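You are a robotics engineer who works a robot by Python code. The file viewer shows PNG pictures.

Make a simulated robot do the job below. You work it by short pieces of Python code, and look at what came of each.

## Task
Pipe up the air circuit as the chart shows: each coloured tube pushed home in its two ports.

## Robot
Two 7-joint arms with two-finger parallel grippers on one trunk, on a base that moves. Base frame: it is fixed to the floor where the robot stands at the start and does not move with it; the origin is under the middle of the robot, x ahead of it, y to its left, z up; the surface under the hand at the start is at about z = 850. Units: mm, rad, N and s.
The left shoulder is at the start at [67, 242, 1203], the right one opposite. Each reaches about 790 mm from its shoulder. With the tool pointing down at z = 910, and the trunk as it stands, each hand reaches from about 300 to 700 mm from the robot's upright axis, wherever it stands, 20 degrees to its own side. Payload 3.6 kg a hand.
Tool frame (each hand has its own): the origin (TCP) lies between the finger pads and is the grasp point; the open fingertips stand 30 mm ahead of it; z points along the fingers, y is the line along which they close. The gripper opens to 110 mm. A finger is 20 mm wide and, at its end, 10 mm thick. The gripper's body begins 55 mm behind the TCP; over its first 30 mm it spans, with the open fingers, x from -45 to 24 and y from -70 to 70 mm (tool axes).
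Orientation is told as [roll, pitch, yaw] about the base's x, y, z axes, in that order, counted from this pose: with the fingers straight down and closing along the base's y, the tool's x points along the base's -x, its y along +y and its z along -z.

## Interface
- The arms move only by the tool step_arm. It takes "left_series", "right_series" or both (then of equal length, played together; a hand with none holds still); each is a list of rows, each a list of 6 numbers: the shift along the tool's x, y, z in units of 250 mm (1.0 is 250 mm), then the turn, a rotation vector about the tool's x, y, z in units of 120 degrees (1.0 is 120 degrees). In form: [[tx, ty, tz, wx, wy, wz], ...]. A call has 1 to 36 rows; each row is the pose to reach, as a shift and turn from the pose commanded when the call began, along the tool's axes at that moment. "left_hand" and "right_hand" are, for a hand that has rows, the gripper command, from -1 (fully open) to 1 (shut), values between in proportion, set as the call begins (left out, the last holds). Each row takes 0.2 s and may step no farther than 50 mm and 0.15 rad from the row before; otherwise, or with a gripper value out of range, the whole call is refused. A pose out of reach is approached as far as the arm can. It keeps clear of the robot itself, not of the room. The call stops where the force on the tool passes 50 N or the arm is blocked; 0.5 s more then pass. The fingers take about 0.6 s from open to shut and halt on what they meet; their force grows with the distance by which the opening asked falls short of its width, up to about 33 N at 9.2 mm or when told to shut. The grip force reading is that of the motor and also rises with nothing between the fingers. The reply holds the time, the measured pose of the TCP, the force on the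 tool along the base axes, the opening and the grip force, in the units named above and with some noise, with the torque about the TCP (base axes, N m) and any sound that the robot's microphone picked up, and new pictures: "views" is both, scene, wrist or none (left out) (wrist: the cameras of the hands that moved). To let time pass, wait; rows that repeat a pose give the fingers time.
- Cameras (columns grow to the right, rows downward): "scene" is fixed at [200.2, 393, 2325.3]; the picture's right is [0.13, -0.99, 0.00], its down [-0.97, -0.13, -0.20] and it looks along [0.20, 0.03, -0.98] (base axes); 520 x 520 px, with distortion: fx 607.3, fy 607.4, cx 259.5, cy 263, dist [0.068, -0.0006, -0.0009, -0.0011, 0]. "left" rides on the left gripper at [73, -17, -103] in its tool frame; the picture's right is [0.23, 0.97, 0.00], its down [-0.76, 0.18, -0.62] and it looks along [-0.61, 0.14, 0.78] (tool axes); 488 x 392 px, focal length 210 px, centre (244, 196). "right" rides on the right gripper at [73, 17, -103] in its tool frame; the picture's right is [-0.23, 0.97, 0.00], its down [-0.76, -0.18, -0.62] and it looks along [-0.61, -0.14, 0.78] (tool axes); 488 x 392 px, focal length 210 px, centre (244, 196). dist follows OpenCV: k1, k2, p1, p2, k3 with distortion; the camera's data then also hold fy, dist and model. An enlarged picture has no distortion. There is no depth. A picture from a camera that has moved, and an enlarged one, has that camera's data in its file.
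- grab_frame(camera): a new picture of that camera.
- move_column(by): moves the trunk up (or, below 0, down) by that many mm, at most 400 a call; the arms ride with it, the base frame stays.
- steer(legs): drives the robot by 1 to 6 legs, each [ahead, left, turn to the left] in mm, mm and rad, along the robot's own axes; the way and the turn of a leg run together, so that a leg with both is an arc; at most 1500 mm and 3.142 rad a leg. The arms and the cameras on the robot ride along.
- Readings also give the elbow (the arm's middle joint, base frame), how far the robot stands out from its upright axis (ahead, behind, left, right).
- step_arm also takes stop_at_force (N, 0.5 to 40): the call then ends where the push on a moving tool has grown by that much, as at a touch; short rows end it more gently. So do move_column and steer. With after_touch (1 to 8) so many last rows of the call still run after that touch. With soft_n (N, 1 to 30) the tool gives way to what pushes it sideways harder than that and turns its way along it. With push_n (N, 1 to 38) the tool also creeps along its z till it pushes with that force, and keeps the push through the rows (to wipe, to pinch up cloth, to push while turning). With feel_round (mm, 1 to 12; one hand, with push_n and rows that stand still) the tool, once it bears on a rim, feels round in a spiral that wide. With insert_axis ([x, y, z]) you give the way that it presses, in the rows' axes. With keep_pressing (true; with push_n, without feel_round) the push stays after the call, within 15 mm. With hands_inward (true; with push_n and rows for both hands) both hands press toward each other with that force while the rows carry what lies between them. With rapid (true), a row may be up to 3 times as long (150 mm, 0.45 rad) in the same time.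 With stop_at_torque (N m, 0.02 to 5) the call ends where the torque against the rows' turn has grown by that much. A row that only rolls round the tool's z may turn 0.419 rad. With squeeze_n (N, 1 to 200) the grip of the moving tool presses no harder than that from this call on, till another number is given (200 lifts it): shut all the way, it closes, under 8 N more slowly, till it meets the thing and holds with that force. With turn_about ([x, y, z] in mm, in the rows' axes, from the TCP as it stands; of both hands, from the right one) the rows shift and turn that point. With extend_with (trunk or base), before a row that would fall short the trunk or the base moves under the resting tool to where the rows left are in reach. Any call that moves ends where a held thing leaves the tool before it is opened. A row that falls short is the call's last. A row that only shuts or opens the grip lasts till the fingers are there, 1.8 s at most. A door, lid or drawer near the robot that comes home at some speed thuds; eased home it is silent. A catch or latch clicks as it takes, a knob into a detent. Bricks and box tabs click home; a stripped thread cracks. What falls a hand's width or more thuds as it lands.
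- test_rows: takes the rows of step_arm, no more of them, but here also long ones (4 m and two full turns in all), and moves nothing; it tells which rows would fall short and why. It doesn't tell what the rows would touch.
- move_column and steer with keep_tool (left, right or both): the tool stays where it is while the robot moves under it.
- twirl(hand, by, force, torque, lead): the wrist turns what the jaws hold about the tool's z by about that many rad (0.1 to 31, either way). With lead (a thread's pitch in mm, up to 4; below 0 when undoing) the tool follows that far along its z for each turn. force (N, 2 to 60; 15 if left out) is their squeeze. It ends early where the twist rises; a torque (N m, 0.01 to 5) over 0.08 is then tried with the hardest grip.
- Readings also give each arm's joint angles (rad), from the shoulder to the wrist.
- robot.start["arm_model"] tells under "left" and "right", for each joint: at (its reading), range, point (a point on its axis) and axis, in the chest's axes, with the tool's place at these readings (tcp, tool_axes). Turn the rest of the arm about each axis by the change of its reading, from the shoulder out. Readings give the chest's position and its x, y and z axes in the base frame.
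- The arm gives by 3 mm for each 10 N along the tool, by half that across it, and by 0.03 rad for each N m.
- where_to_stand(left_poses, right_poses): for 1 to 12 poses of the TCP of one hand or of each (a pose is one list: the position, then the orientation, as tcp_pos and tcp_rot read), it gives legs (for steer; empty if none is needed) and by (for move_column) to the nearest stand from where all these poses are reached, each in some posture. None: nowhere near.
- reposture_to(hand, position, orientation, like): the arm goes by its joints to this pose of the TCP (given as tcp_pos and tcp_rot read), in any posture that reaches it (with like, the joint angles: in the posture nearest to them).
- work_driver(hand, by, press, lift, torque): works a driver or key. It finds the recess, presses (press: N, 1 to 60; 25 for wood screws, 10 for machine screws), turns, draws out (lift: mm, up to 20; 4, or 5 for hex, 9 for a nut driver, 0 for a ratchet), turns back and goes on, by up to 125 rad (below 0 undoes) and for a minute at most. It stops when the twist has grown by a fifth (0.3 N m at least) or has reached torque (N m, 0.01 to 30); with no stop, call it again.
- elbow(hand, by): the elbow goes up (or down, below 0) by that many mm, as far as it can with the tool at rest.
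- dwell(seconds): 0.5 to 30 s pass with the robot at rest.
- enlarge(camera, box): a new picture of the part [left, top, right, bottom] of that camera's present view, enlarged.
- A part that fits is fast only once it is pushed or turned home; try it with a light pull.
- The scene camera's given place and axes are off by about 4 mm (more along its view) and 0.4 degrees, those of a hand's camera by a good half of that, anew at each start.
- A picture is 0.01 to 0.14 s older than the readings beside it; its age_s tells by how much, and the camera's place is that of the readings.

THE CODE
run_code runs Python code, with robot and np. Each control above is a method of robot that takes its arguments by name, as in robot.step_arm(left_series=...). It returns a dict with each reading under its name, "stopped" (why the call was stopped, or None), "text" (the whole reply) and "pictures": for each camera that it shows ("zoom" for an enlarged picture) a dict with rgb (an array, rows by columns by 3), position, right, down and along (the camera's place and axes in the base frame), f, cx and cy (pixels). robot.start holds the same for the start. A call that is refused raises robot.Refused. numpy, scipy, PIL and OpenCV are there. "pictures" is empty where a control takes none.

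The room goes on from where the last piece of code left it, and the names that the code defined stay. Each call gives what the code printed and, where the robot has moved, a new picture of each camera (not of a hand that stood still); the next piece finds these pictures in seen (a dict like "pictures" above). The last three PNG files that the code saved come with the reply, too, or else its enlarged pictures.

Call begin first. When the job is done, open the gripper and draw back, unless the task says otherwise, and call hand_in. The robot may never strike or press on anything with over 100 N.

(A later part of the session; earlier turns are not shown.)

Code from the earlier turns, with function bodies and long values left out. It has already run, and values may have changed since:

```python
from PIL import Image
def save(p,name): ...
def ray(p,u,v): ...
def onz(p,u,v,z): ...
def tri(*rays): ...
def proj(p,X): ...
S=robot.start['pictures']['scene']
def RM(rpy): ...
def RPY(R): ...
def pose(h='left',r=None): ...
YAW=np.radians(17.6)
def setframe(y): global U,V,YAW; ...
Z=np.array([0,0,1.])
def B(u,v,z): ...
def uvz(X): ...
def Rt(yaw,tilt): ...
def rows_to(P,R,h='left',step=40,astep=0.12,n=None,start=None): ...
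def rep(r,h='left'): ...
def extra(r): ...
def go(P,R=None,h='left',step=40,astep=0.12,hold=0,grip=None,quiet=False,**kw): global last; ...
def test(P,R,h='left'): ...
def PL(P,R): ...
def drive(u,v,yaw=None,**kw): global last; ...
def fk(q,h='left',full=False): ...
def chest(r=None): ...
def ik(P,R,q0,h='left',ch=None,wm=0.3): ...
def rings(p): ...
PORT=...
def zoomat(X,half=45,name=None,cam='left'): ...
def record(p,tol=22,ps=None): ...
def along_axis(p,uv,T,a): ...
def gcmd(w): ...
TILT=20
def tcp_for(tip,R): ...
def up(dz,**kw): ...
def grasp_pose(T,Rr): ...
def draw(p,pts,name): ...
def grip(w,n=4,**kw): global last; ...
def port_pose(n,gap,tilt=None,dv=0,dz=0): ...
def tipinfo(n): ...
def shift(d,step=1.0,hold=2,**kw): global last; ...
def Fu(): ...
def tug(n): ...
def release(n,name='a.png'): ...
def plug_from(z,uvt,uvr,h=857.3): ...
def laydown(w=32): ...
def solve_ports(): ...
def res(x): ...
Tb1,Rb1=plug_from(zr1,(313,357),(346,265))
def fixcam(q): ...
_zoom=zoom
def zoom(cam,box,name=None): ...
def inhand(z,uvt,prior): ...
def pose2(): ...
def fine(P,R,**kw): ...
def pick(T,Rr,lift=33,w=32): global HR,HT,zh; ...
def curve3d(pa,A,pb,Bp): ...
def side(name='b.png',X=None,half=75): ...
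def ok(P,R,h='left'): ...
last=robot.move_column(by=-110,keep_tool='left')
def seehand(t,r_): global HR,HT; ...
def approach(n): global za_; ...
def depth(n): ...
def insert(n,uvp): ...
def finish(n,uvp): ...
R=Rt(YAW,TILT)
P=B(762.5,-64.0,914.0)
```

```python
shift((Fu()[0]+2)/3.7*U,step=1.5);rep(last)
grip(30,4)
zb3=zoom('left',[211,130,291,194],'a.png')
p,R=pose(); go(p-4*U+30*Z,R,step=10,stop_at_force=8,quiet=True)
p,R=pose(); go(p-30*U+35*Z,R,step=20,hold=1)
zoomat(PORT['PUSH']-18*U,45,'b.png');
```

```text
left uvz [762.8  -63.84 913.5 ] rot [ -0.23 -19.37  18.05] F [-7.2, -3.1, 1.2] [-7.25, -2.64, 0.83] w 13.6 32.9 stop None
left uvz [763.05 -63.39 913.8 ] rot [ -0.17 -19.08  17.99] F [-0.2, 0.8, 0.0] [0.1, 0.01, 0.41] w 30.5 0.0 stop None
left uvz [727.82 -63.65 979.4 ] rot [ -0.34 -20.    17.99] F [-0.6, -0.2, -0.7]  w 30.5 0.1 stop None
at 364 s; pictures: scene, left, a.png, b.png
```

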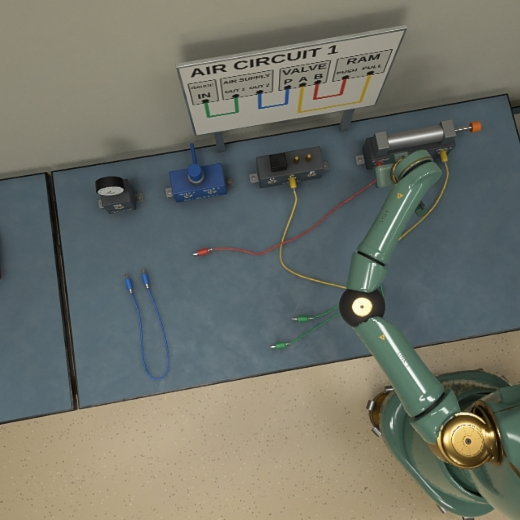

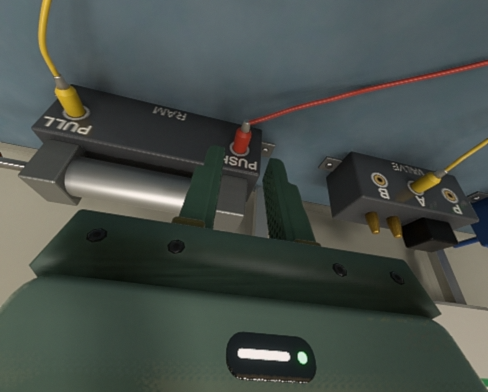

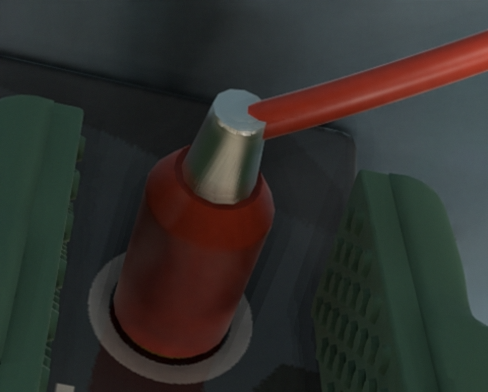

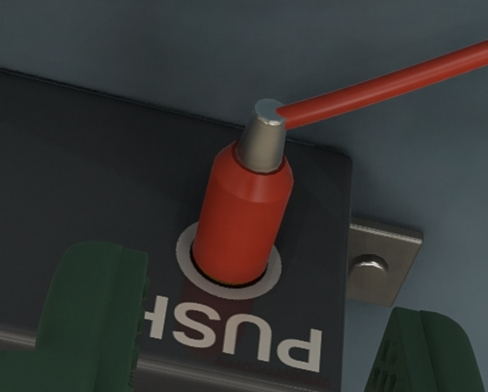

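```python
def press(lim=20):
    for i in range(9):
        F=Fu()
        if F[0]<-lim: break
        shift(B(1.8,np.clip(F[1]*0.15,-.6,.6),np.clip(F[2]*0.15,-.6,.6)),stop_at_force=12)
    print('pressed',Fu(),uvz(pose()[0]))
    shift((Fu()[0]+1)/3.4*U,step=1.5)
def repress(n):
    R=Rt(YAW,TILT);P=PORT[n]+B(-24.6,0.5,23.7)
    if not ok(P+15*U,R): return
    go(P+60*Z-25*U,R,hold=1,quiet=True,grip=gcmd(30))
    fine(P+16*Z-3*U,R)
    shift(P-pose2()[0],step=2,stop_at_force=5);rep(last)
    if last['stopped']: return
    zoom('left',[211,130,291,194],'a.png')
    grip(0,5);press();grip(30,4)
    zoom('left',[211,130,291,194],'c.png')
    p,R=pose(); go(p-4*U+30*Z,R,step=10,stop_at_force=8,quiet=True)
    p,R=pose(); go(p-30*U+35*Z,R,step=20,hold=1)
    zoomat(PORT[n]-18*U,45,'b.png')
repress('PULL')
```

```text
left uvz [ 761.27 -223.13  930.6 ] rot [  0.17 -19.82  17.42] F [0.1, -0.9, -0.4] [0.58, -0.02, -0.31] w 30.5 0.0 stop None
   err [0.95 0.26 0.26]
left uvz [ 761.56 -223.54  914.8 ] rot [  0.17 -19.88  17.42] F [-1.3, 0.3, -0.2] [0.46, 0.19, -0.19] w 30.5 0.0 stop None
left uvz [ 759.76 -223.91  914.2 ] rot [  0.17 -19.82  17.3 ] F [-0.7, -0.6, 0.2] [-0.02, -0.64, -0.02] w 13.8 32.7 stop None
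pressed [-25.47   1.54   0.57] [ 761.56 -223.54  914.8 ]
left uvz [ 762.99 -221.68  913.  ] rot [ -0.11 -20.    17.3 ] F [0.0, 0.9, -0.3] [-0.22, -0.28, 0.2] w 29.7 0.0 stop None
left uvz [ 727.26 -222.2   978.9 ] rot [ -0.11 -20.    17.3 ] F [-0.6, 0.3, 0.2]  w 29.7 0.0 stop None
at 380 s; pictures: scene, left, a.png, c.png, b.png
```

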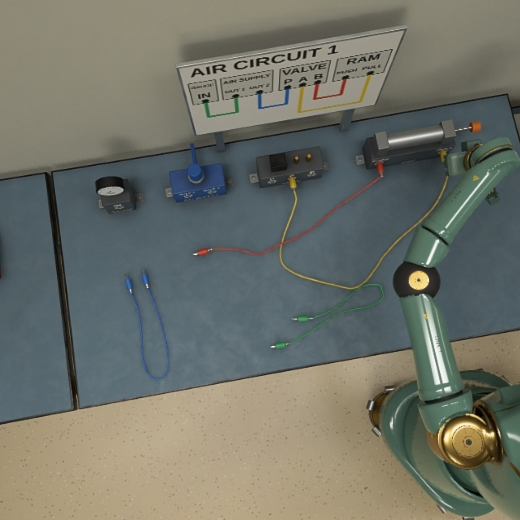

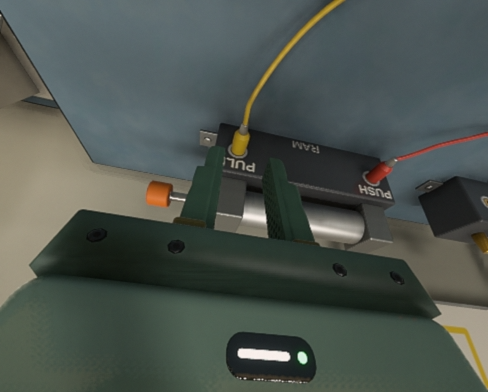

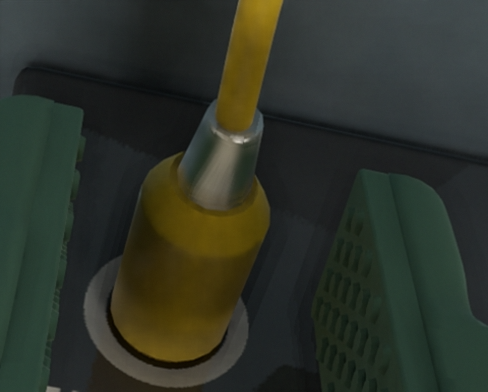

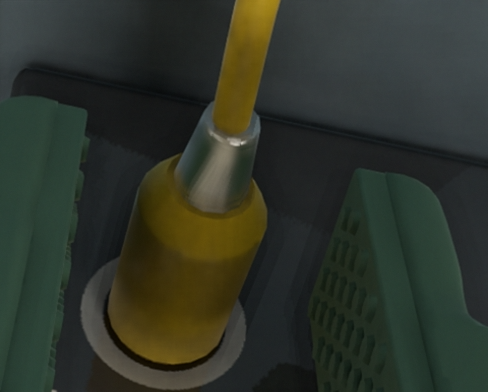

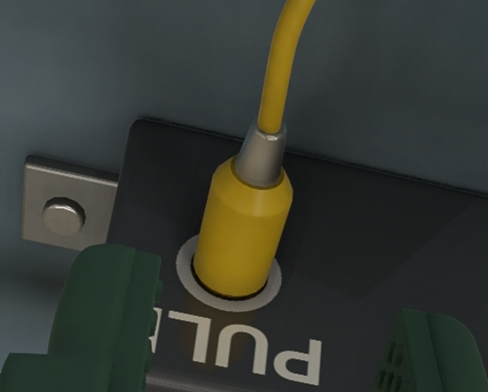

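```python
GS=28.5
P,R=B(620,-60,1020),Rt(YAW,TILT)
if ok(P,R): go(P,R)
zs=_zoom('scene',[172,220,232,280]);save(zs,'b.png')
drive(35,90)
T,Rr=plug_from(S,(192,254),(212,250))
T+=0*U
Pg,Rg=grasp_pose(T,Rr)
if ok(Pg+60*Z,Rg): go(Pg+60*Z,Rg,grip=gcmd(32),hold=3)
z=zoomat((T+Rr)/2,60,'a.png')
```

```text
left uvz [ 619.92  -62.16 1021.1 ] rot [  0.46 -20.23  17.42] F [0.4, 0.7, 0.4]  w 29.7 0.0 stop None
robot [30.29 96.14  0.  ] 17.99087476710785 [608.0, 312.0, 510.0, 546.0] None
plug [657.34 421.15 857.3 ] [658.63 370.91 857.3 ] 50.25666183416863 yaw 109.06883791030288
left uvz [658.78 381.14 944.  ] rot [ -0.11 -20.   109.09] F [-0.3, 0.3, -0.2] [0.13, 0.02, 0.02] w 31.7 0.2 stop None
at 387 s; pictures: scene, right, left, b.png, a.png
```

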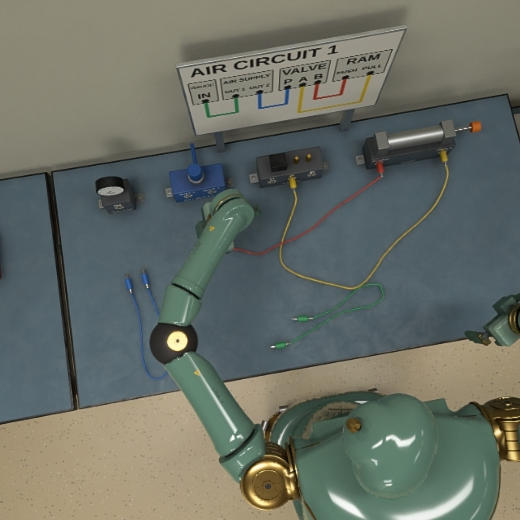

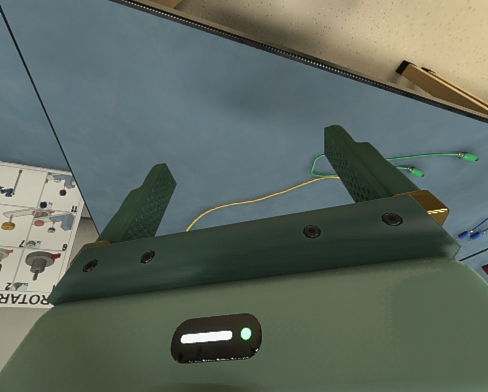

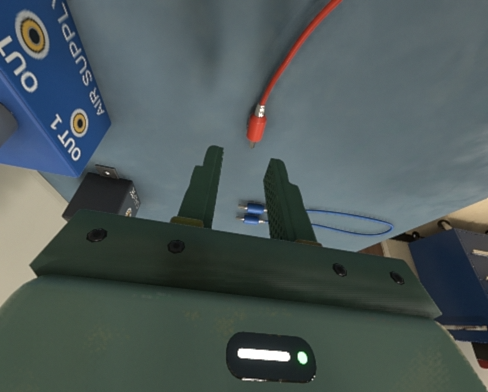

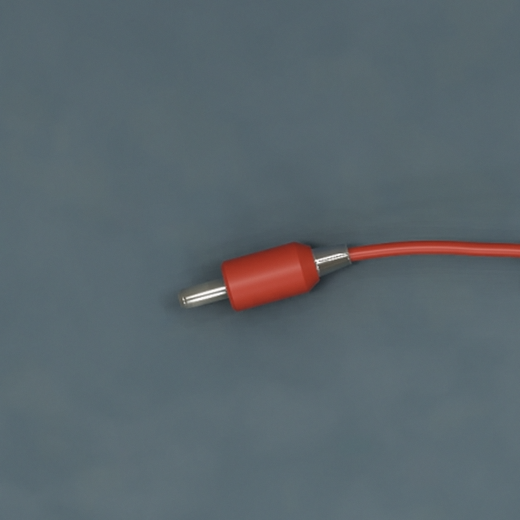

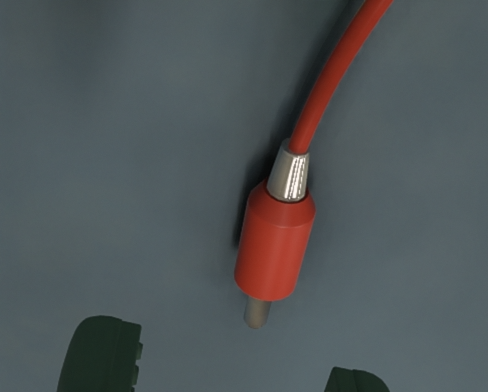

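```python
T,Rr=plug_from(z,(254,324),(296,148))
pick(T,Rr,lift=50)
```

```text
plug [645.79 432.11 857.3 ] [650.74 381.78 857.3 ] 50.57837766455243 yaw 113.22241118499431
left uvz [651.09 392.92 897.2 ] rot [  0.23 -20.11 113.33] F [0.5, 0.2, 0.6] [0.12, 0.22, -0.29] w 31.7 0.1 stop None
   err [ 0.56 -0.25 -0.08]
err [-0.41  0.96 -0.8 ] None
left uvz [647.37 394.1  883.8 ] rot [  0.23 -20.11 113.22] F [-0.5, 0.5, -0.2] [-0.17, 0.07, 0.08] w 13.5 33.5 stop None
[-27.04  -1.61  36.77] [20.45 -1.54 19.38]
left uvz [647.62 394.23 933.3 ] rot [  0.23 -20.11 113.22] F [-0.4, -1.0, -0.2] [-0.01, -0.33, -0.1] w 13.5 33.2 stop None
at 393 s; pictures: scene, left, a.png, c.png
```

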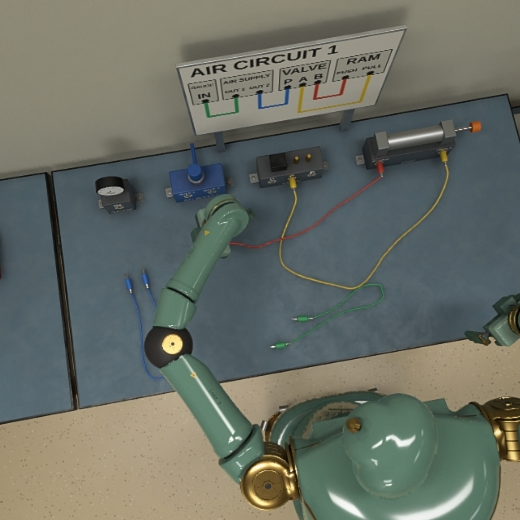

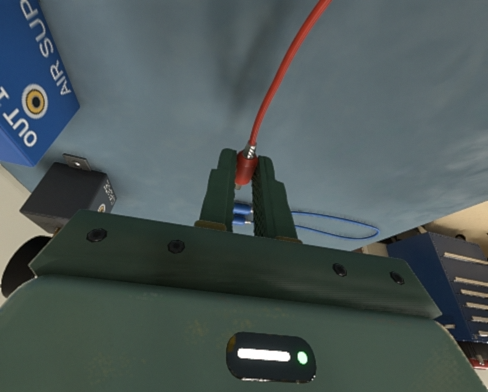

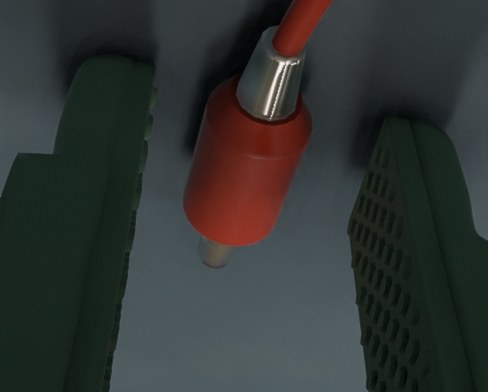

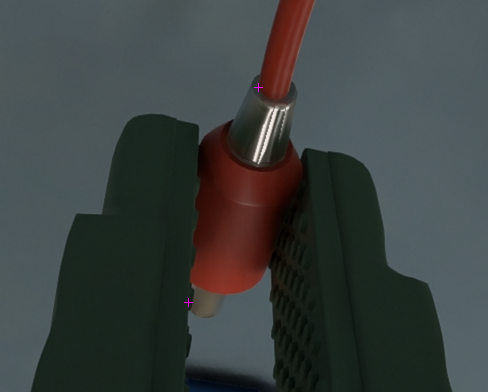

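```python
seehand((203,309),(275,88))
P,R=B(610,310,975),Rt(YAW,TILT)
if ok(P,R): go(P,R,step=12,astep=0.08)
drive(35,-110,stop_at_force=8);rep(last)
P,R=port_pose('B',70,dz=15)
if ok(P,R): go(P,R,step=10)
approach('B')
```

```text
[-27.48   1.13  36.1 ] [20.82  0.56 19.24] 51.158130534771956 19.248408086148427
left uvz [611.38 311.73 974.6 ] rot [  0.11 -20.11  17.59] F [-0.1, -0.4, -0.1]  w 13.6 33.0 stop None
robot [  31.88 -110.51    0.  ] 18.27735366467326 [602.0, 312.0, 510.0, 548.0] None
left uvz [612.57 105.83 975.2 ] rot [  0.   -20.11  17.76] F [-0.9, 0.6, -1.3]  w 13.5 33.4 stop None
left uvz [679.16 104.74 929.2 ] rot [  0.   -20.    17.82] F [0.8, -0.7, 0.1]  w 13.5 33.6 stop None
left uvz [743.3  104.86 915.2 ] rot [  0.   -20.23  17.76] F [0.4, -0.4, -0.1] [0.17, -0.29, -0.07] w 13.5 33.5 stop None
   err [ 0.5  -0.01  1.16]
[185.57 266.84] [176.75 275.4 ] [176.11 293.13]
at 408 s; pictures: scene, right, left, a.png
```

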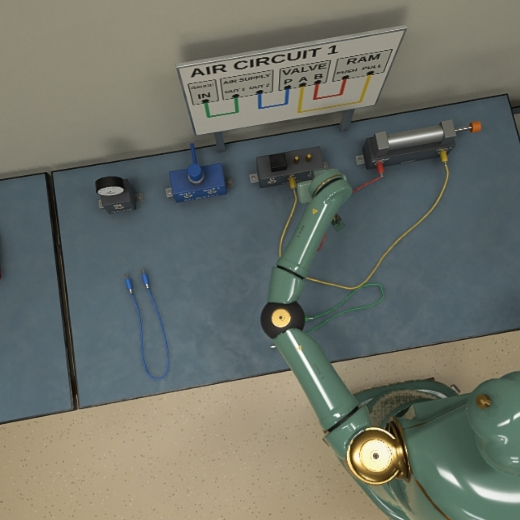

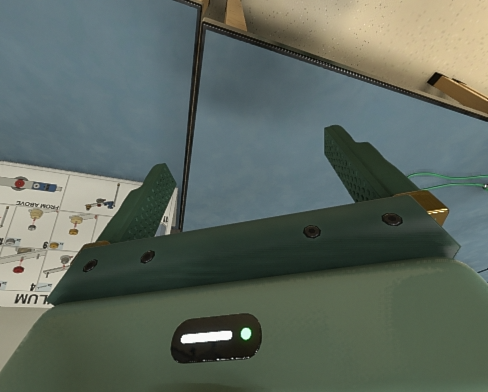

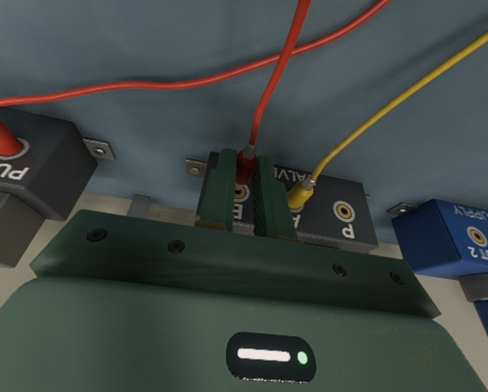

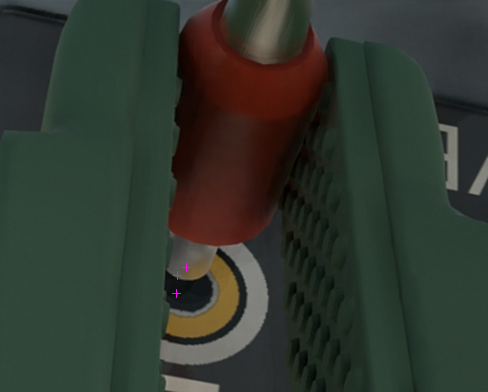

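```python
def finish(n,uvp):
    if insert(n,uvp):
        tug(n);press();release(n);zoomat(PORT[n]-18*U,45,'b.png')
finish('B',(186,289))
```

```text
port minus tip [ 5.29  1.05 -0.38]
 tip rel port [-3.63 -0.61  0.82] F uvz [-0.    0.03  0.12] T [0.01, -0.02, 0.0] w 13.5 
 tip rel port [-0.55  0.51  1.02] F uvz [ 0.09 -0.1  -0.13] T [0.0, 0.01, 0.02] w 13.5 
 tip rel port [2.16 0.81 1.42] F uvz [ 0.04 -0.19 -0.43] T [-0.04, 0.0, -0.02] w 13.5 
 tip rel port [ 4.67  0.74 -0.91] F uvz [-1.49  0.68 -2.58] T [-0.01, 0.15, -0.01] w 13.5 
 tip rel port [ 7.34  1.89 -0.91] F uvz [-4.51  1.53 -2.28] T [-0.01, 0.15, 0.07] w 13.5 
 tip rel port [ 9.57  0.97 -0.41] F uvz [-3.57  1.01 -1.83] T [-0.02, 0.16, 0.08] w 13.5 
 tip rel port [10.06  1.01 -0.48] F uvz [-5.3   0.93 -1.7 ] T [-0.03, 0.18, 0.04] w 13.5 
 tip rel port [12.43  1.41  0.12] F uvz [-8.05  0.   -0.23] T [-0.07, 0.21, -0.01] w 13.5 
 tip rel port [12.15  2.01 -0.26] F uvz [-11.78   0.67  -0.61] T [-0.07, 0.34, 0.02] w 13.5 
 tip rel port [14.29  1.75 -0.22] F uvz [-9.88  1.13 -0.82] T [-0.02, 0.32, 0.04] w 13.5 
  >> ['heard: snap']
 tip rel port [17.11  1.38 -0.72] F uvz [-9.38  0.37 -0.4 ] T [-0.07, 0.26, 0.01] w 13.5 
 tip rel port [17.41  1.41 -0.85] F uvz [-15.57   1.22  -0.86] T [-0.12, 0.42, -0.01] w 13.5 
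 tip rel port [17.46  1.3  -0.82] F uvz [-18.66   0.99  -1.08] T [-0.11, 0.51, 0.03] w 13.5 
 tip rel port [16.74  0.87  1.09] F uvz [-25.78  -0.45  -1.88] T [-0.22, 0.61, 0.01] w 13.5 
snapped True depth 16.737505629395617
 tip rel port [16.72  0.72  1.24] F uvz [-5.28  0.58 -0.33] T [-0.04, 0.25, 0.03] w 13.5 
 tip rel port [16.68  0.86  1.27] F uvz [1.32 0.52 1.12] T [0.04, 0.01, 0.03] w 13.5 
 tip rel port [16.73  0.82  1.35] F uvz [ 1.95 -0.44  1.56] T [0.0, -0.08, -0.01] w 13.5 
 tip rel port [16.85 -0.26  0.02] F uvz [ 5.55 -1.11  1.85] T [0.06, -0.11, -0.05] w 13.5 
 tip rel port [16.85 -0.26  0.02] F uvz [ 2.86 -0.24  2.62] T [0.03, -0.13, 0.0] w 13.5 
pressed [-24.03  -0.51   0.29] [766.77 104.44 915.8 ]
left uvz [766.68 104.47 915.7 ] rot [ -0.06 -19.71  17.7 ] F [-0.4, -0.3, 0.4] [-0.07, 0.11, -0.22] w 29.2 0.2 stop None
left uvz [727.02 106.14 978.7 ] rot [  0.   -19.88  17.76] F [-0.3, -0.6, 0.0]  w 29.2 0.2 stop None
at 438 s; pictures: scene, left, c.png, a.png, b.png
```

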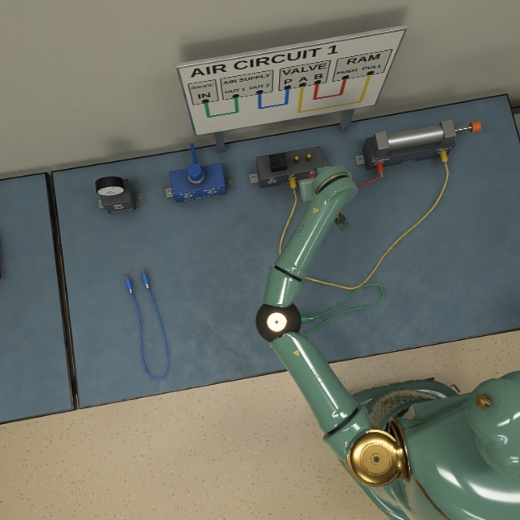

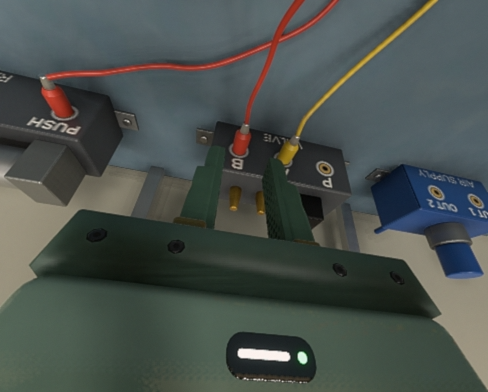

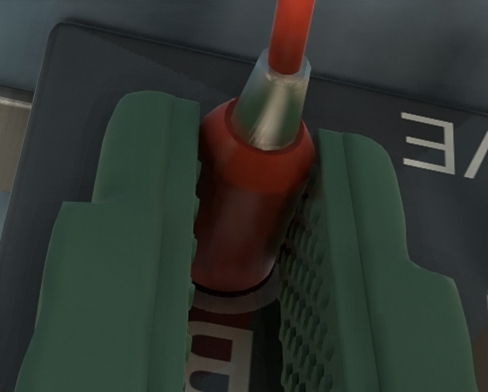

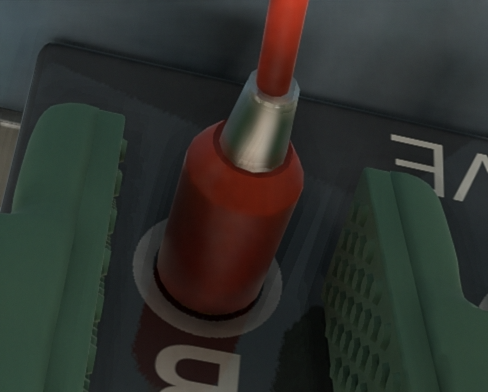

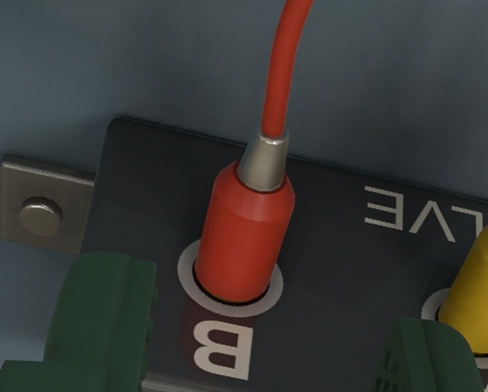

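```python
repress('B')
import shutil
shutil.copy('a.png','B0.png');shutil.copy('c.png','B1.png')
repress('A')
im=np.vstack([np.hstack([np.array(Image.open(f)) for f in fs]) for fs in (['B0.png','B1.png'],['a.png','c.png'])])
Image.fromarray(im).save('d.png')
```

```text
left uvz [758.99 106.38 931.  ] rot [ -0.06 -20.34  17.02] F [0.5, 0.7, 0.7] [-0.09, -0.08, -0.06] w 29.2 0.0 stop None
   err [-0.38 -0.87  0.94]
left uvz [762.32 106.27 914.7 ] rot [ -0.06 -20.34  17.07] F [-0.1, 0.1, -0.7] [0.36, -0.08, -0.37] w 29.2 0.1 stop None
left uvz [762.45 105.71 914.9 ] rot [ -0.23 -20.11  17.19] F [-0.6, -1.6, 0.2] [-0.82, -1.35, -0.13] w 13.6 33.1 stop None
pressed [-21.92  -1.13  -0.54] [761.91 105.98 914.8 ]
left uvz [763.5  105.37 914.8 ] rot [  0.   -19.88  17.07] F [1.0, 0.6, -0.3] [-0.39, -0.07, 0.14] w 29.7 0.0 stop None
left uvz [728.92 106.48 979.8 ] rot [ -0.11 -20.4   17.36] F [-1.0, 0.0, -0.5]  w 29.7 0.0 stop None
left uvz [758.92 156.76 929.4 ] rot [  0.11 -20.05  17.36] F [0.3, -0.5, -0.6] [0.11, 0.14, 0.06] w 29.7 0.0 stop None
   err [-0.34 -0.31 -1.05]
left uvz [762.56 156.97 914.6 ] rot [  0.11 -20.05  17.36] F [0.4, -1.1, 0.3] [-0.08, -0.02, 0.53] w 29.7 0.0 stop None
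left uvz [761.84 156.36 914.8 ] rot [ -0.06 -20.    17.19] F [0.1, -2.4, -0.7] [0.16, -2.09, 0.03] w 13.6 33.0 stop None
pressed [-24.31  -0.92   0.31] [762.36 157.35 914.9 ]
left uvz [763.65 156.1  913.9 ] rot [  0.11 -19.71  17.3 ] F [0.2, 0.1, -0.4] [0.01, -0.3, 0.04] w 29.7 0.1 stop None
left uvz [729.18 155.6  977.4 ] rot [ -0.06 -20.23  17.42] F [-0.3, 0.2, -0.4]  w 29.7 0.1 stop None
at 470 s; pictures: scene, left, c.png, b.png, d.png
```

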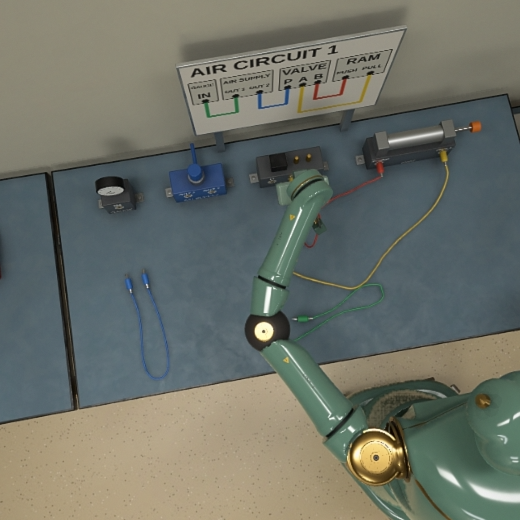

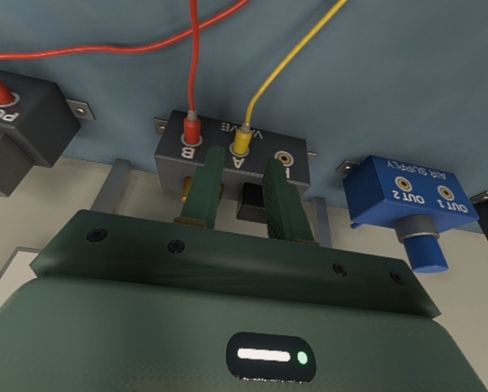

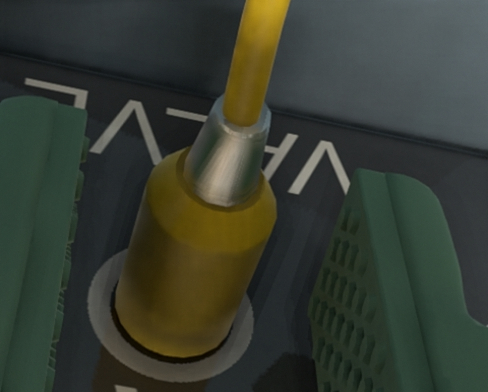

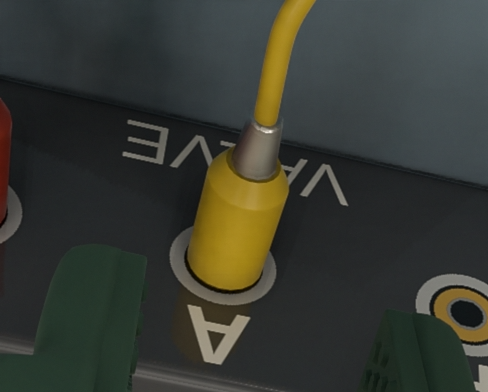

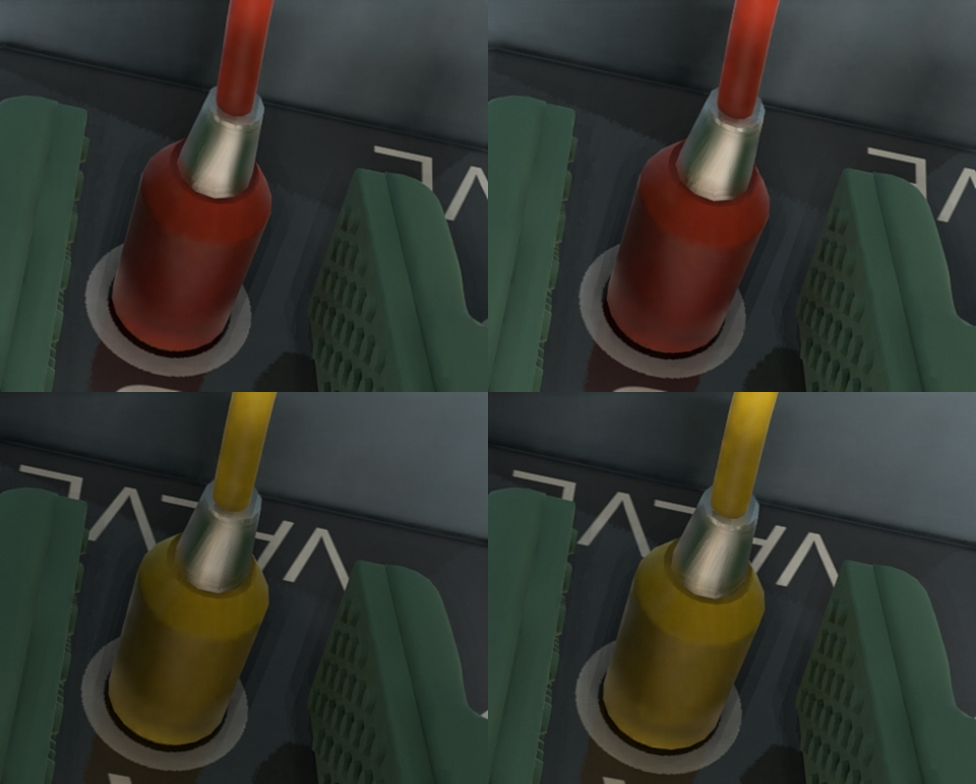

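```python
GS=30.5
P,R=B(620,130,1020),Rt(YAW,TILT)
if ok(P,R): go(P,R)
drive(35,250)
zs=_zoom('scene',[240,150,470,380]);save(zs,'b.png')
Pg,Rg=grasp_pose(Tb1,Rb1)
if ok(Pg+55*Z,Rg): go(Pg+55*Z,Rg,grip=gcmd(32),hold=3)
z=zoomat((Tb1+Rb1)/2+15*V,60,'a.png')
```

```text
left uvz [ 620.01  131.27 1020.8 ] rot [  0.06 -20.45  17.42] F [0.1, 0.2, -0.8]  w 29.7 0.1 stop None
robot [ 35.18 248.49   0.  ] 18.44924100321251 [610.0, 313.0, 519.0, 547.0] None
left uvz [593.72 550.76 938.7 ] rot [  0.06 -19.94  25.15] F [-0.1, 0.1, -0.6] [-0.17, 0.04, -0.35] w 31.4 0.0 stop None
at 476 s; pictures: scene, right, left, b.png, a.png
```

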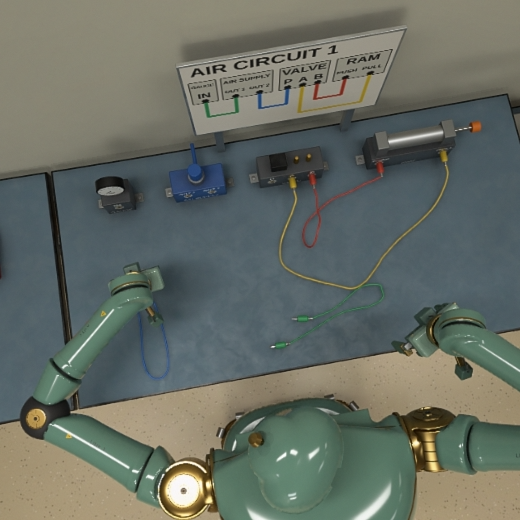

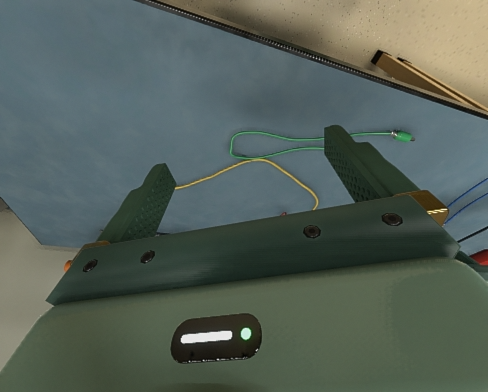

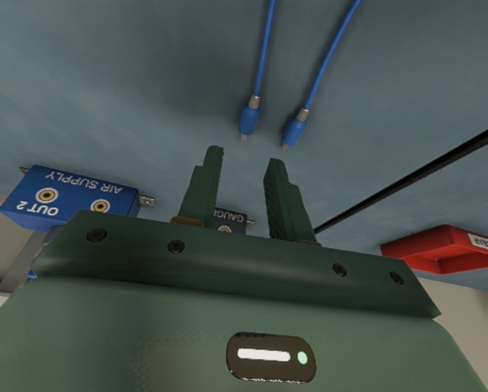

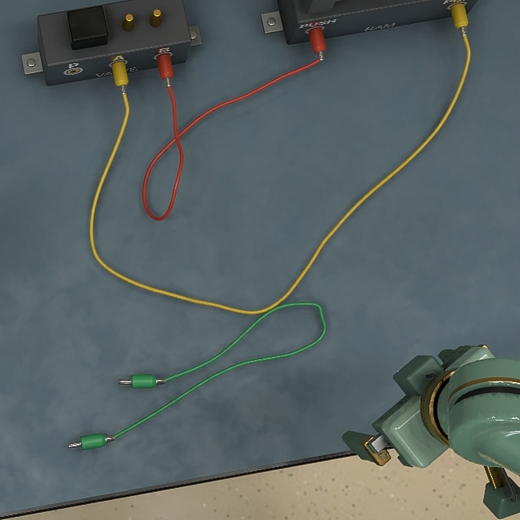

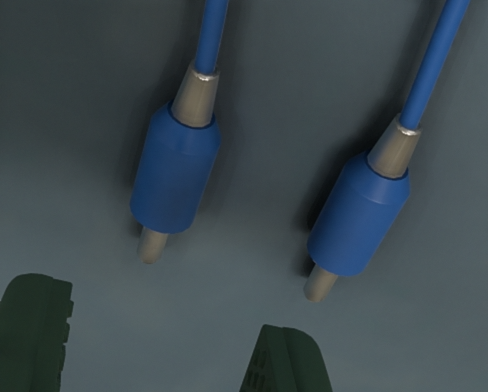

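```python
T,Rr=plug_from(z,(148,259),(206,70));Tb2,Rb2=plug_from(z,(312,296),(409,124))
pick(T,Rr,lift=50)
```

```text
plug [633.83 556.45 857.3 ] [584.07 550.5  857.3 ] 50.121031639929 yaw 24.426304823867298
plug [628.71 597.64 857.3 ] [579.08 591.86 857.3 ] 49.9670049294321 yaw 24.237740149306997
left uvz [593.78 553.26 897.8 ] rot [  0.   -19.88  24.24] F [-0.2, -0.4, -0.4] [0.28, -0.09, -0.14] w 31.4 0.1 stop None
   err [0.25 0.87 0.73]
err [ 0.3  -0.36  0.17] None
left uvz [593.76 552.84 882.9 ] rot [  0.   -20.05  24.18] F [0.9, -0.3, 0.1] [0.46, 0.19, 0.7] w 13.5 33.1 stop None
[-29.35  -0.04  37.87] [17.73 -0.25 20.68]
left uvz [593.74 551.48 931.  ] rot [  0.   -19.94  24.29] F [0.4, -0.8, -0.6] [-0.01, 0.21, -0.14] w 13.5 33.0 stop None
at 482 s; pictures: scene, left, a.png, c.png
```

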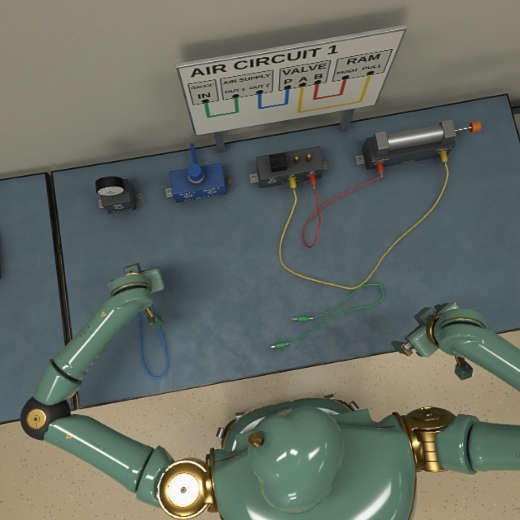

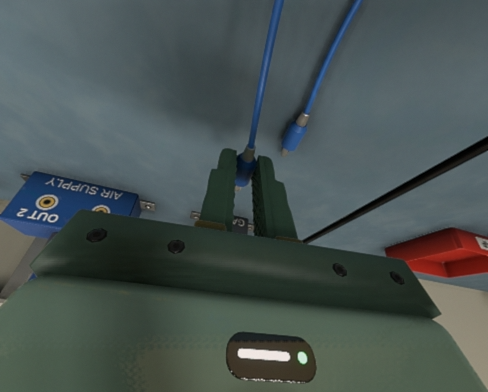

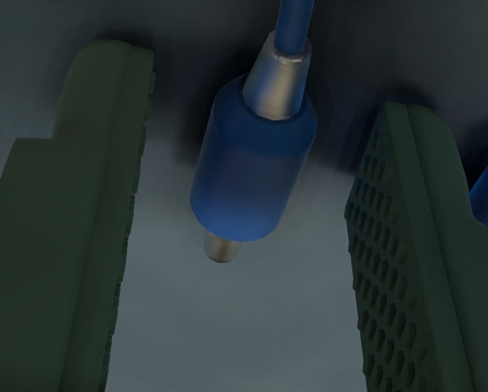

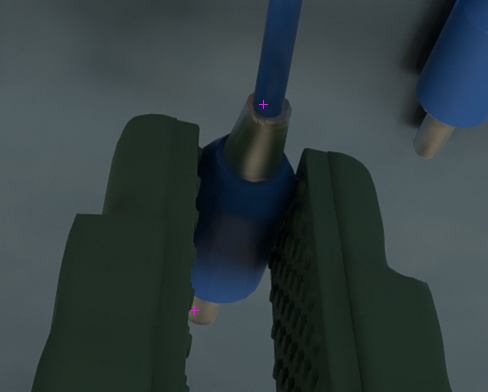

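```python
seehand((201,315),(270,106))
P,R=B(670,470,940),Rt(YAW,TILT)
if ok(P,R): go(P,R,step=12,astep=0.08)
drive(35,-10,stop_at_force=8);rep(last)
P,R=port_pose('P',60,dz=10)
if ok(P,R): go(P,R,step=10)
approach('P')
```

```text
[-29.74   1.22  37.41] [17.72  0.73 20.53] 50.37598521257511 19.580260879551098
left uvz [670.36 469.9  942.4 ] rot [ -0.17 -20.23  17.76] F [0.0, 0.0, -0.3]  w 13.5 32.9 stop None
robot [39.77 -7.9   0.  ] 18.563832562238673 [657.0, 313.0, 490.0, 547.0] None
left uvz [668.22 213.44 941.8 ] rot [ -0.17 -20.23  17.76] F [0.3, -0.5, 1.0]  w 13.5 33.5 stop None
left uvz [687.25 204.99 924.7 ] rot [ -0.17 -20.23  17.65] F [0.1, -0.1, -0.2]  w 13.5 33.3 stop None
left uvz [740.95 205.58 914.9 ] rot [  0.06 -19.88  17.48] F [-0.1, 0.7, -0.4] [0.95, 0.62, 0.35] w 13.5 33.3 stop None
   err [ 0.15  0.36 -0.49]
[182.59 275.28] [171.02 306.75] [173.41 301.2 ]
at 494 s; pictures: scene, right, left, a.png
```

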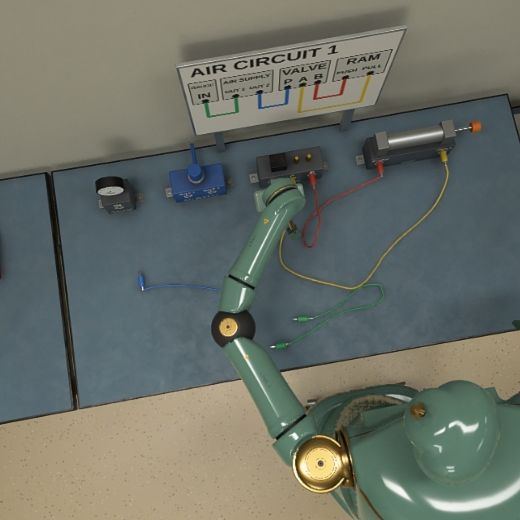

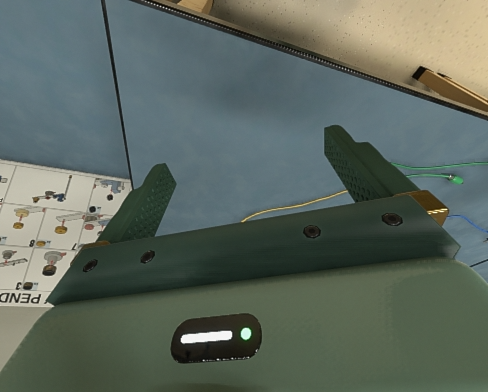

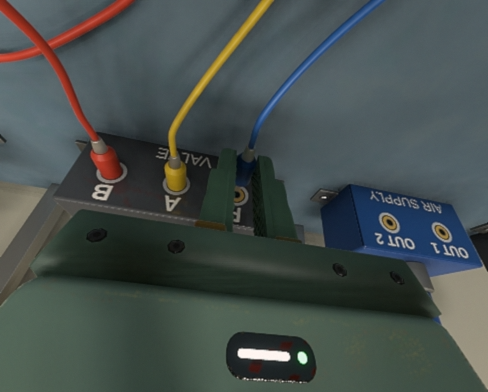

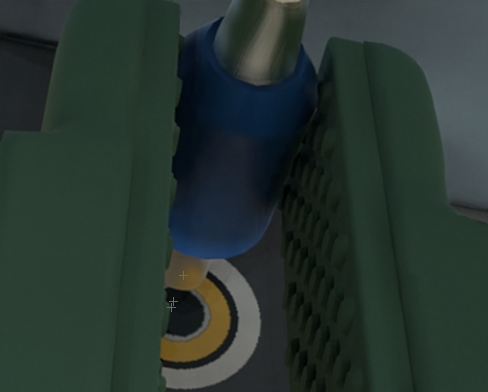

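```python
finish('P',(178,309))
```

```text
port minus tip [6.33 0.7  0.79]
 tip rel port [-3.16 -0.29  0.19] F uvz [-0.07  0.36 -0.35] T [-0.03, 0.0, -0.01] w 13.5 
 tip rel port [ 0.34  0.08 -0.67] F uvz [-0.05  0.07 -0.37] T [0.02, 0.0, -0.02] w 13.5 
 tip rel port [ 3.19  0.53 -0.21] F uvz [ 0.08  0.65 -0.25] T [-0.01, 0.04, 0.02] w 13.5 
 tip rel port [ 5.75  2.46 -1.21] F uvz [-2.97  1.7   0.66] T [0.03, 0.06, 0.05] w 13.5 
 tip rel port [ 8.92  2.19 -0.61] F uvz [-3.05  2.   -0.12] T [0.02, 0.07, 0.07] w 13.5 
 tip rel port [ 8.84  1.11 -0.45] F uvz [-4.33  1.63 -1.47] T [-0.04, 0.18, 0.06] w 13.5 
 tip rel port [10.89  2.23 -1.09] F uvz [-7.4   0.4  -1.15] T [-0.01, 0.24, 0.03] w 13.5 
 tip rel port [10.43  1.11  0.01] F uvz [-10.78   0.78  -0.24] T [-0.07, 0.27, 0.02] w 13.5 
 tip rel port [13.14  2.04  0.51] F uvz [-11.     0.75  -0.06] T [-0.06, 0.26, 0.04] w 13.5 
  >> ['heard: snap']
 tip rel port [15.1   2.43  0.37] F uvz [-9.98  1.12 -0.57] T [-0.03, 0.24, 0.03] w 13.5 
 tip rel port [16.45  0.86  0.47] F uvz [-13.11   0.82  -0.66] T [-0.07, 0.27, 0.0] w 13.5 
 tip rel port [16.45  0.77  0.47] F uvz [-19.17  -0.3   -1.12] T [-0.17, 0.38, 0.04] w 13.5 
 tip rel port [16.39  0.66  0.32] F uvz [-25.78   0.14  -1.4 ] T [-0.16, 0.53, -0.03] w 13.5 
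snapped True depth 16.394419356428987
 tip rel port [16.43  0.75  0.49] F uvz [-2.43  0.51  0.19] T [0.0, 0.04, -0.03] w 13.5 
 tip rel port [16.41  0.82  0.51] F uvz [2.04 0.16 1.7 ] T [0.03, -0.11, -0.03] w 13.5 
 tip rel port [16.44  0.84  0.62] F uvz [ 5.07 -0.94  2.15] T [0.03, -0.17, -0.03] w 13.5 
 tip rel port [16.39  0.84  0.54] F uvz [ 2.12 -0.18  2.6 ] T [0.0, -0.14, 0.02] w 13.5 
pressed [-21.97  -1.     0.06] [763.24 205.75 916.4 ]
left uvz [764.18 206.4  915.4 ] rot [  0.06 -20.05  17.53] F [-0.7, -0.1, 0.9] [-0.6, 0.12, -0.09] w 29.9 0.0 stop None
left uvz [726.74 206.1  980.5 ] rot [  0.   -20.    17.59] F [-0.2, 0.2, 0.9]  w 29.9 0.0 stop None
at 523 s; pictures: scene, left, c.png, a.png, b.png
```

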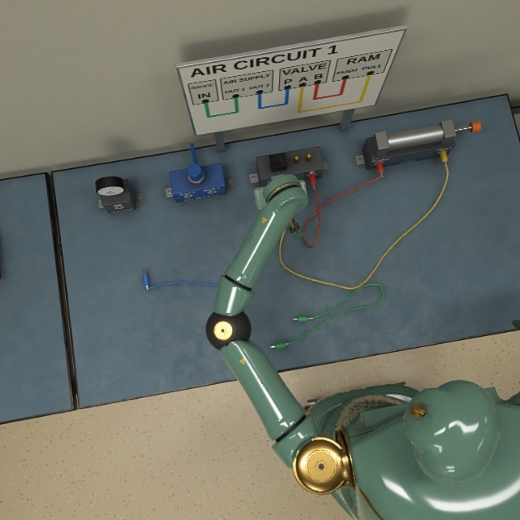

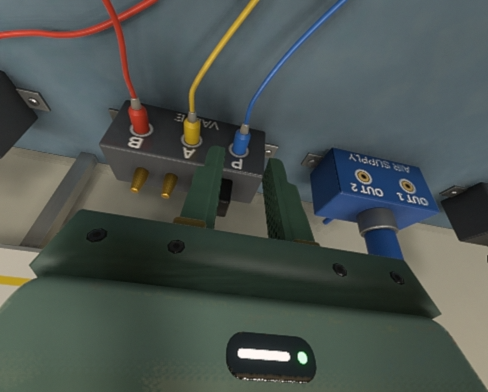

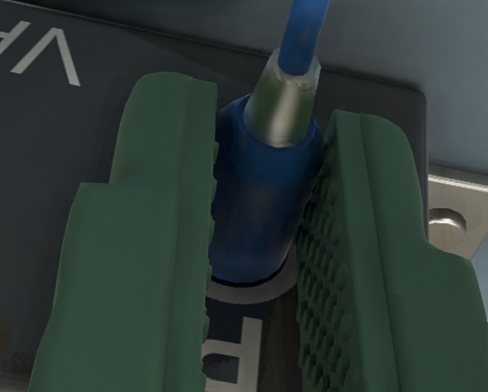

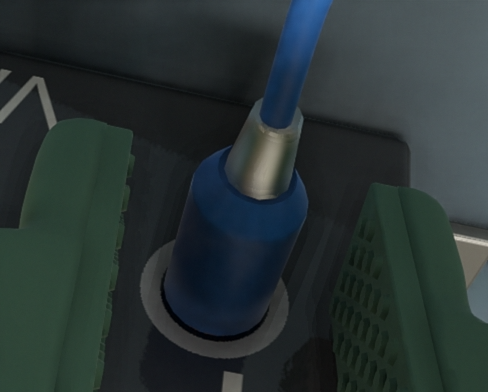

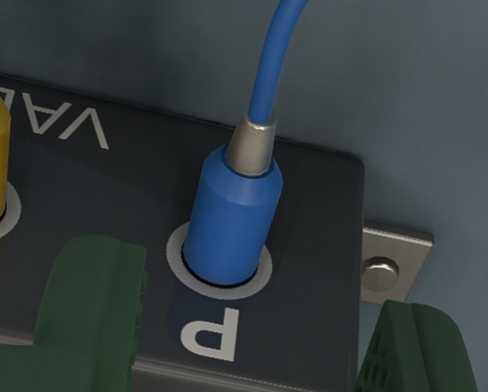

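```python
P,R=B(620,250,1020),Rt(YAW,TILT)
if ok(P,R): go(P,R)
drive(35,190)
T,Rr=plug_from(S,(145,271),(148,290))
off=B(-11,11,0);T=T+off;Rr=Rr+off
Pg,Rg=grasp_pose(T,Rr)
if ok(Pg+55*Z,Rg): go(Pg+55*Z,Rg,grip=gcmd(32),hold=3)
z=zoomat((T+Rr)/2,60,'a.png')
```

```text
left uvz [ 618.96  249.32 1019.9 ] rot [  0.   -20.23  17.59] F [0.2, 0.2, 0.6]  w 29.9 0.0 stop None
robot [ 31.94 190.98   0.  ] 18.27735366467326 [608.0, 313.0, 528.0, 549.0] None
plug [635.43 540.98 857.3 ] [587.41 540.39 857.3 ] 48.02389792215799 yaw 18.299945081897597
left uvz [584.6  552.08 937.9 ] rot [ -0.11 -20.05  18.51] F [-0.5, -0.6, -0.8] [-0.2, -0.2, 0.02] w 31.3 0.1 stop None
at 527 s; pictures: scene, right, left, a.png
```

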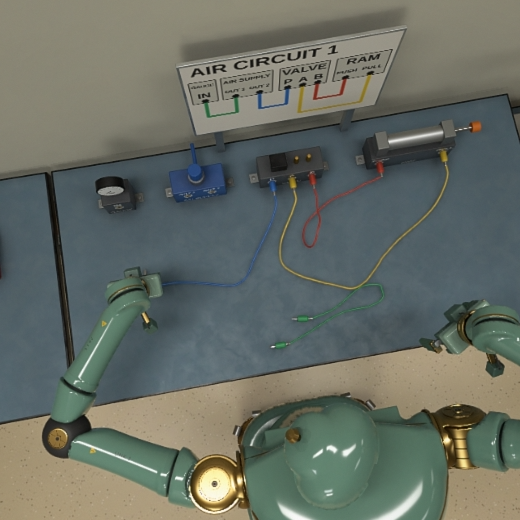

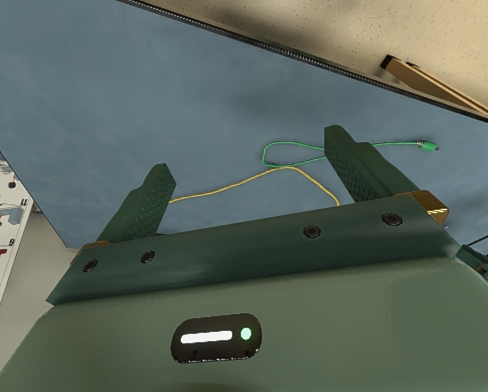

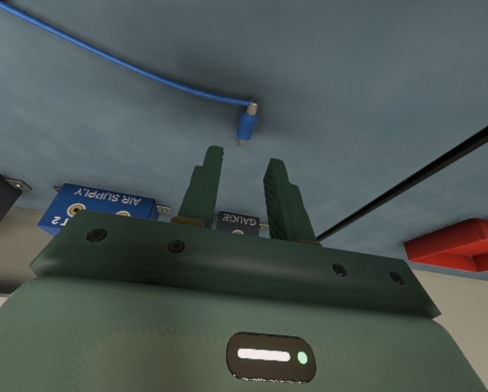

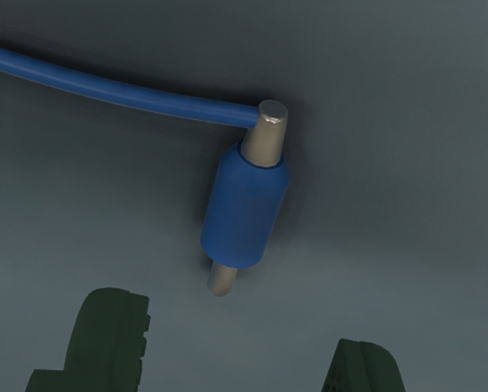

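```python
GS=29.5
T,Rr=plug_from(z,(218,292),(273,109))
pick(T,Rr,lift=50)
```

```text
plug [629.53 552.47 857.3 ] [579.1  552.11 857.3 ] 50.42968660754816 yaw 18.018816529982608
left uvz [589.97 552.47 897.  ] rot [  0.   -19.88  18.11] F [-0.2, -0.5, -0.8] [0.66, 0.12, -0.66] w 31.3 0.0 stop None
   err [ 0.56 -0.24  0.16]
err [-1.37  0.56 -0.58] None
left uvz [589.07 553.6  882.4 ] rot [  0.   -19.88  18.11] F [0.1, -0.3, 0.5] [-0.06, 0.0, 0.93] w 13.1 33.2 stop None
[-30.33  -0.64  37.28] [17.09 -0.56 20.13]
left uvz [588.82 550.84 931.4 ] rot [  0.   -19.77  18.11] F [-0.4, 0.1, 0.2] [-0.43, -0.44, -0.26] w 13.1 33.2 stop None
at 533 s; pictures: scene, left, a.png, c.png
```

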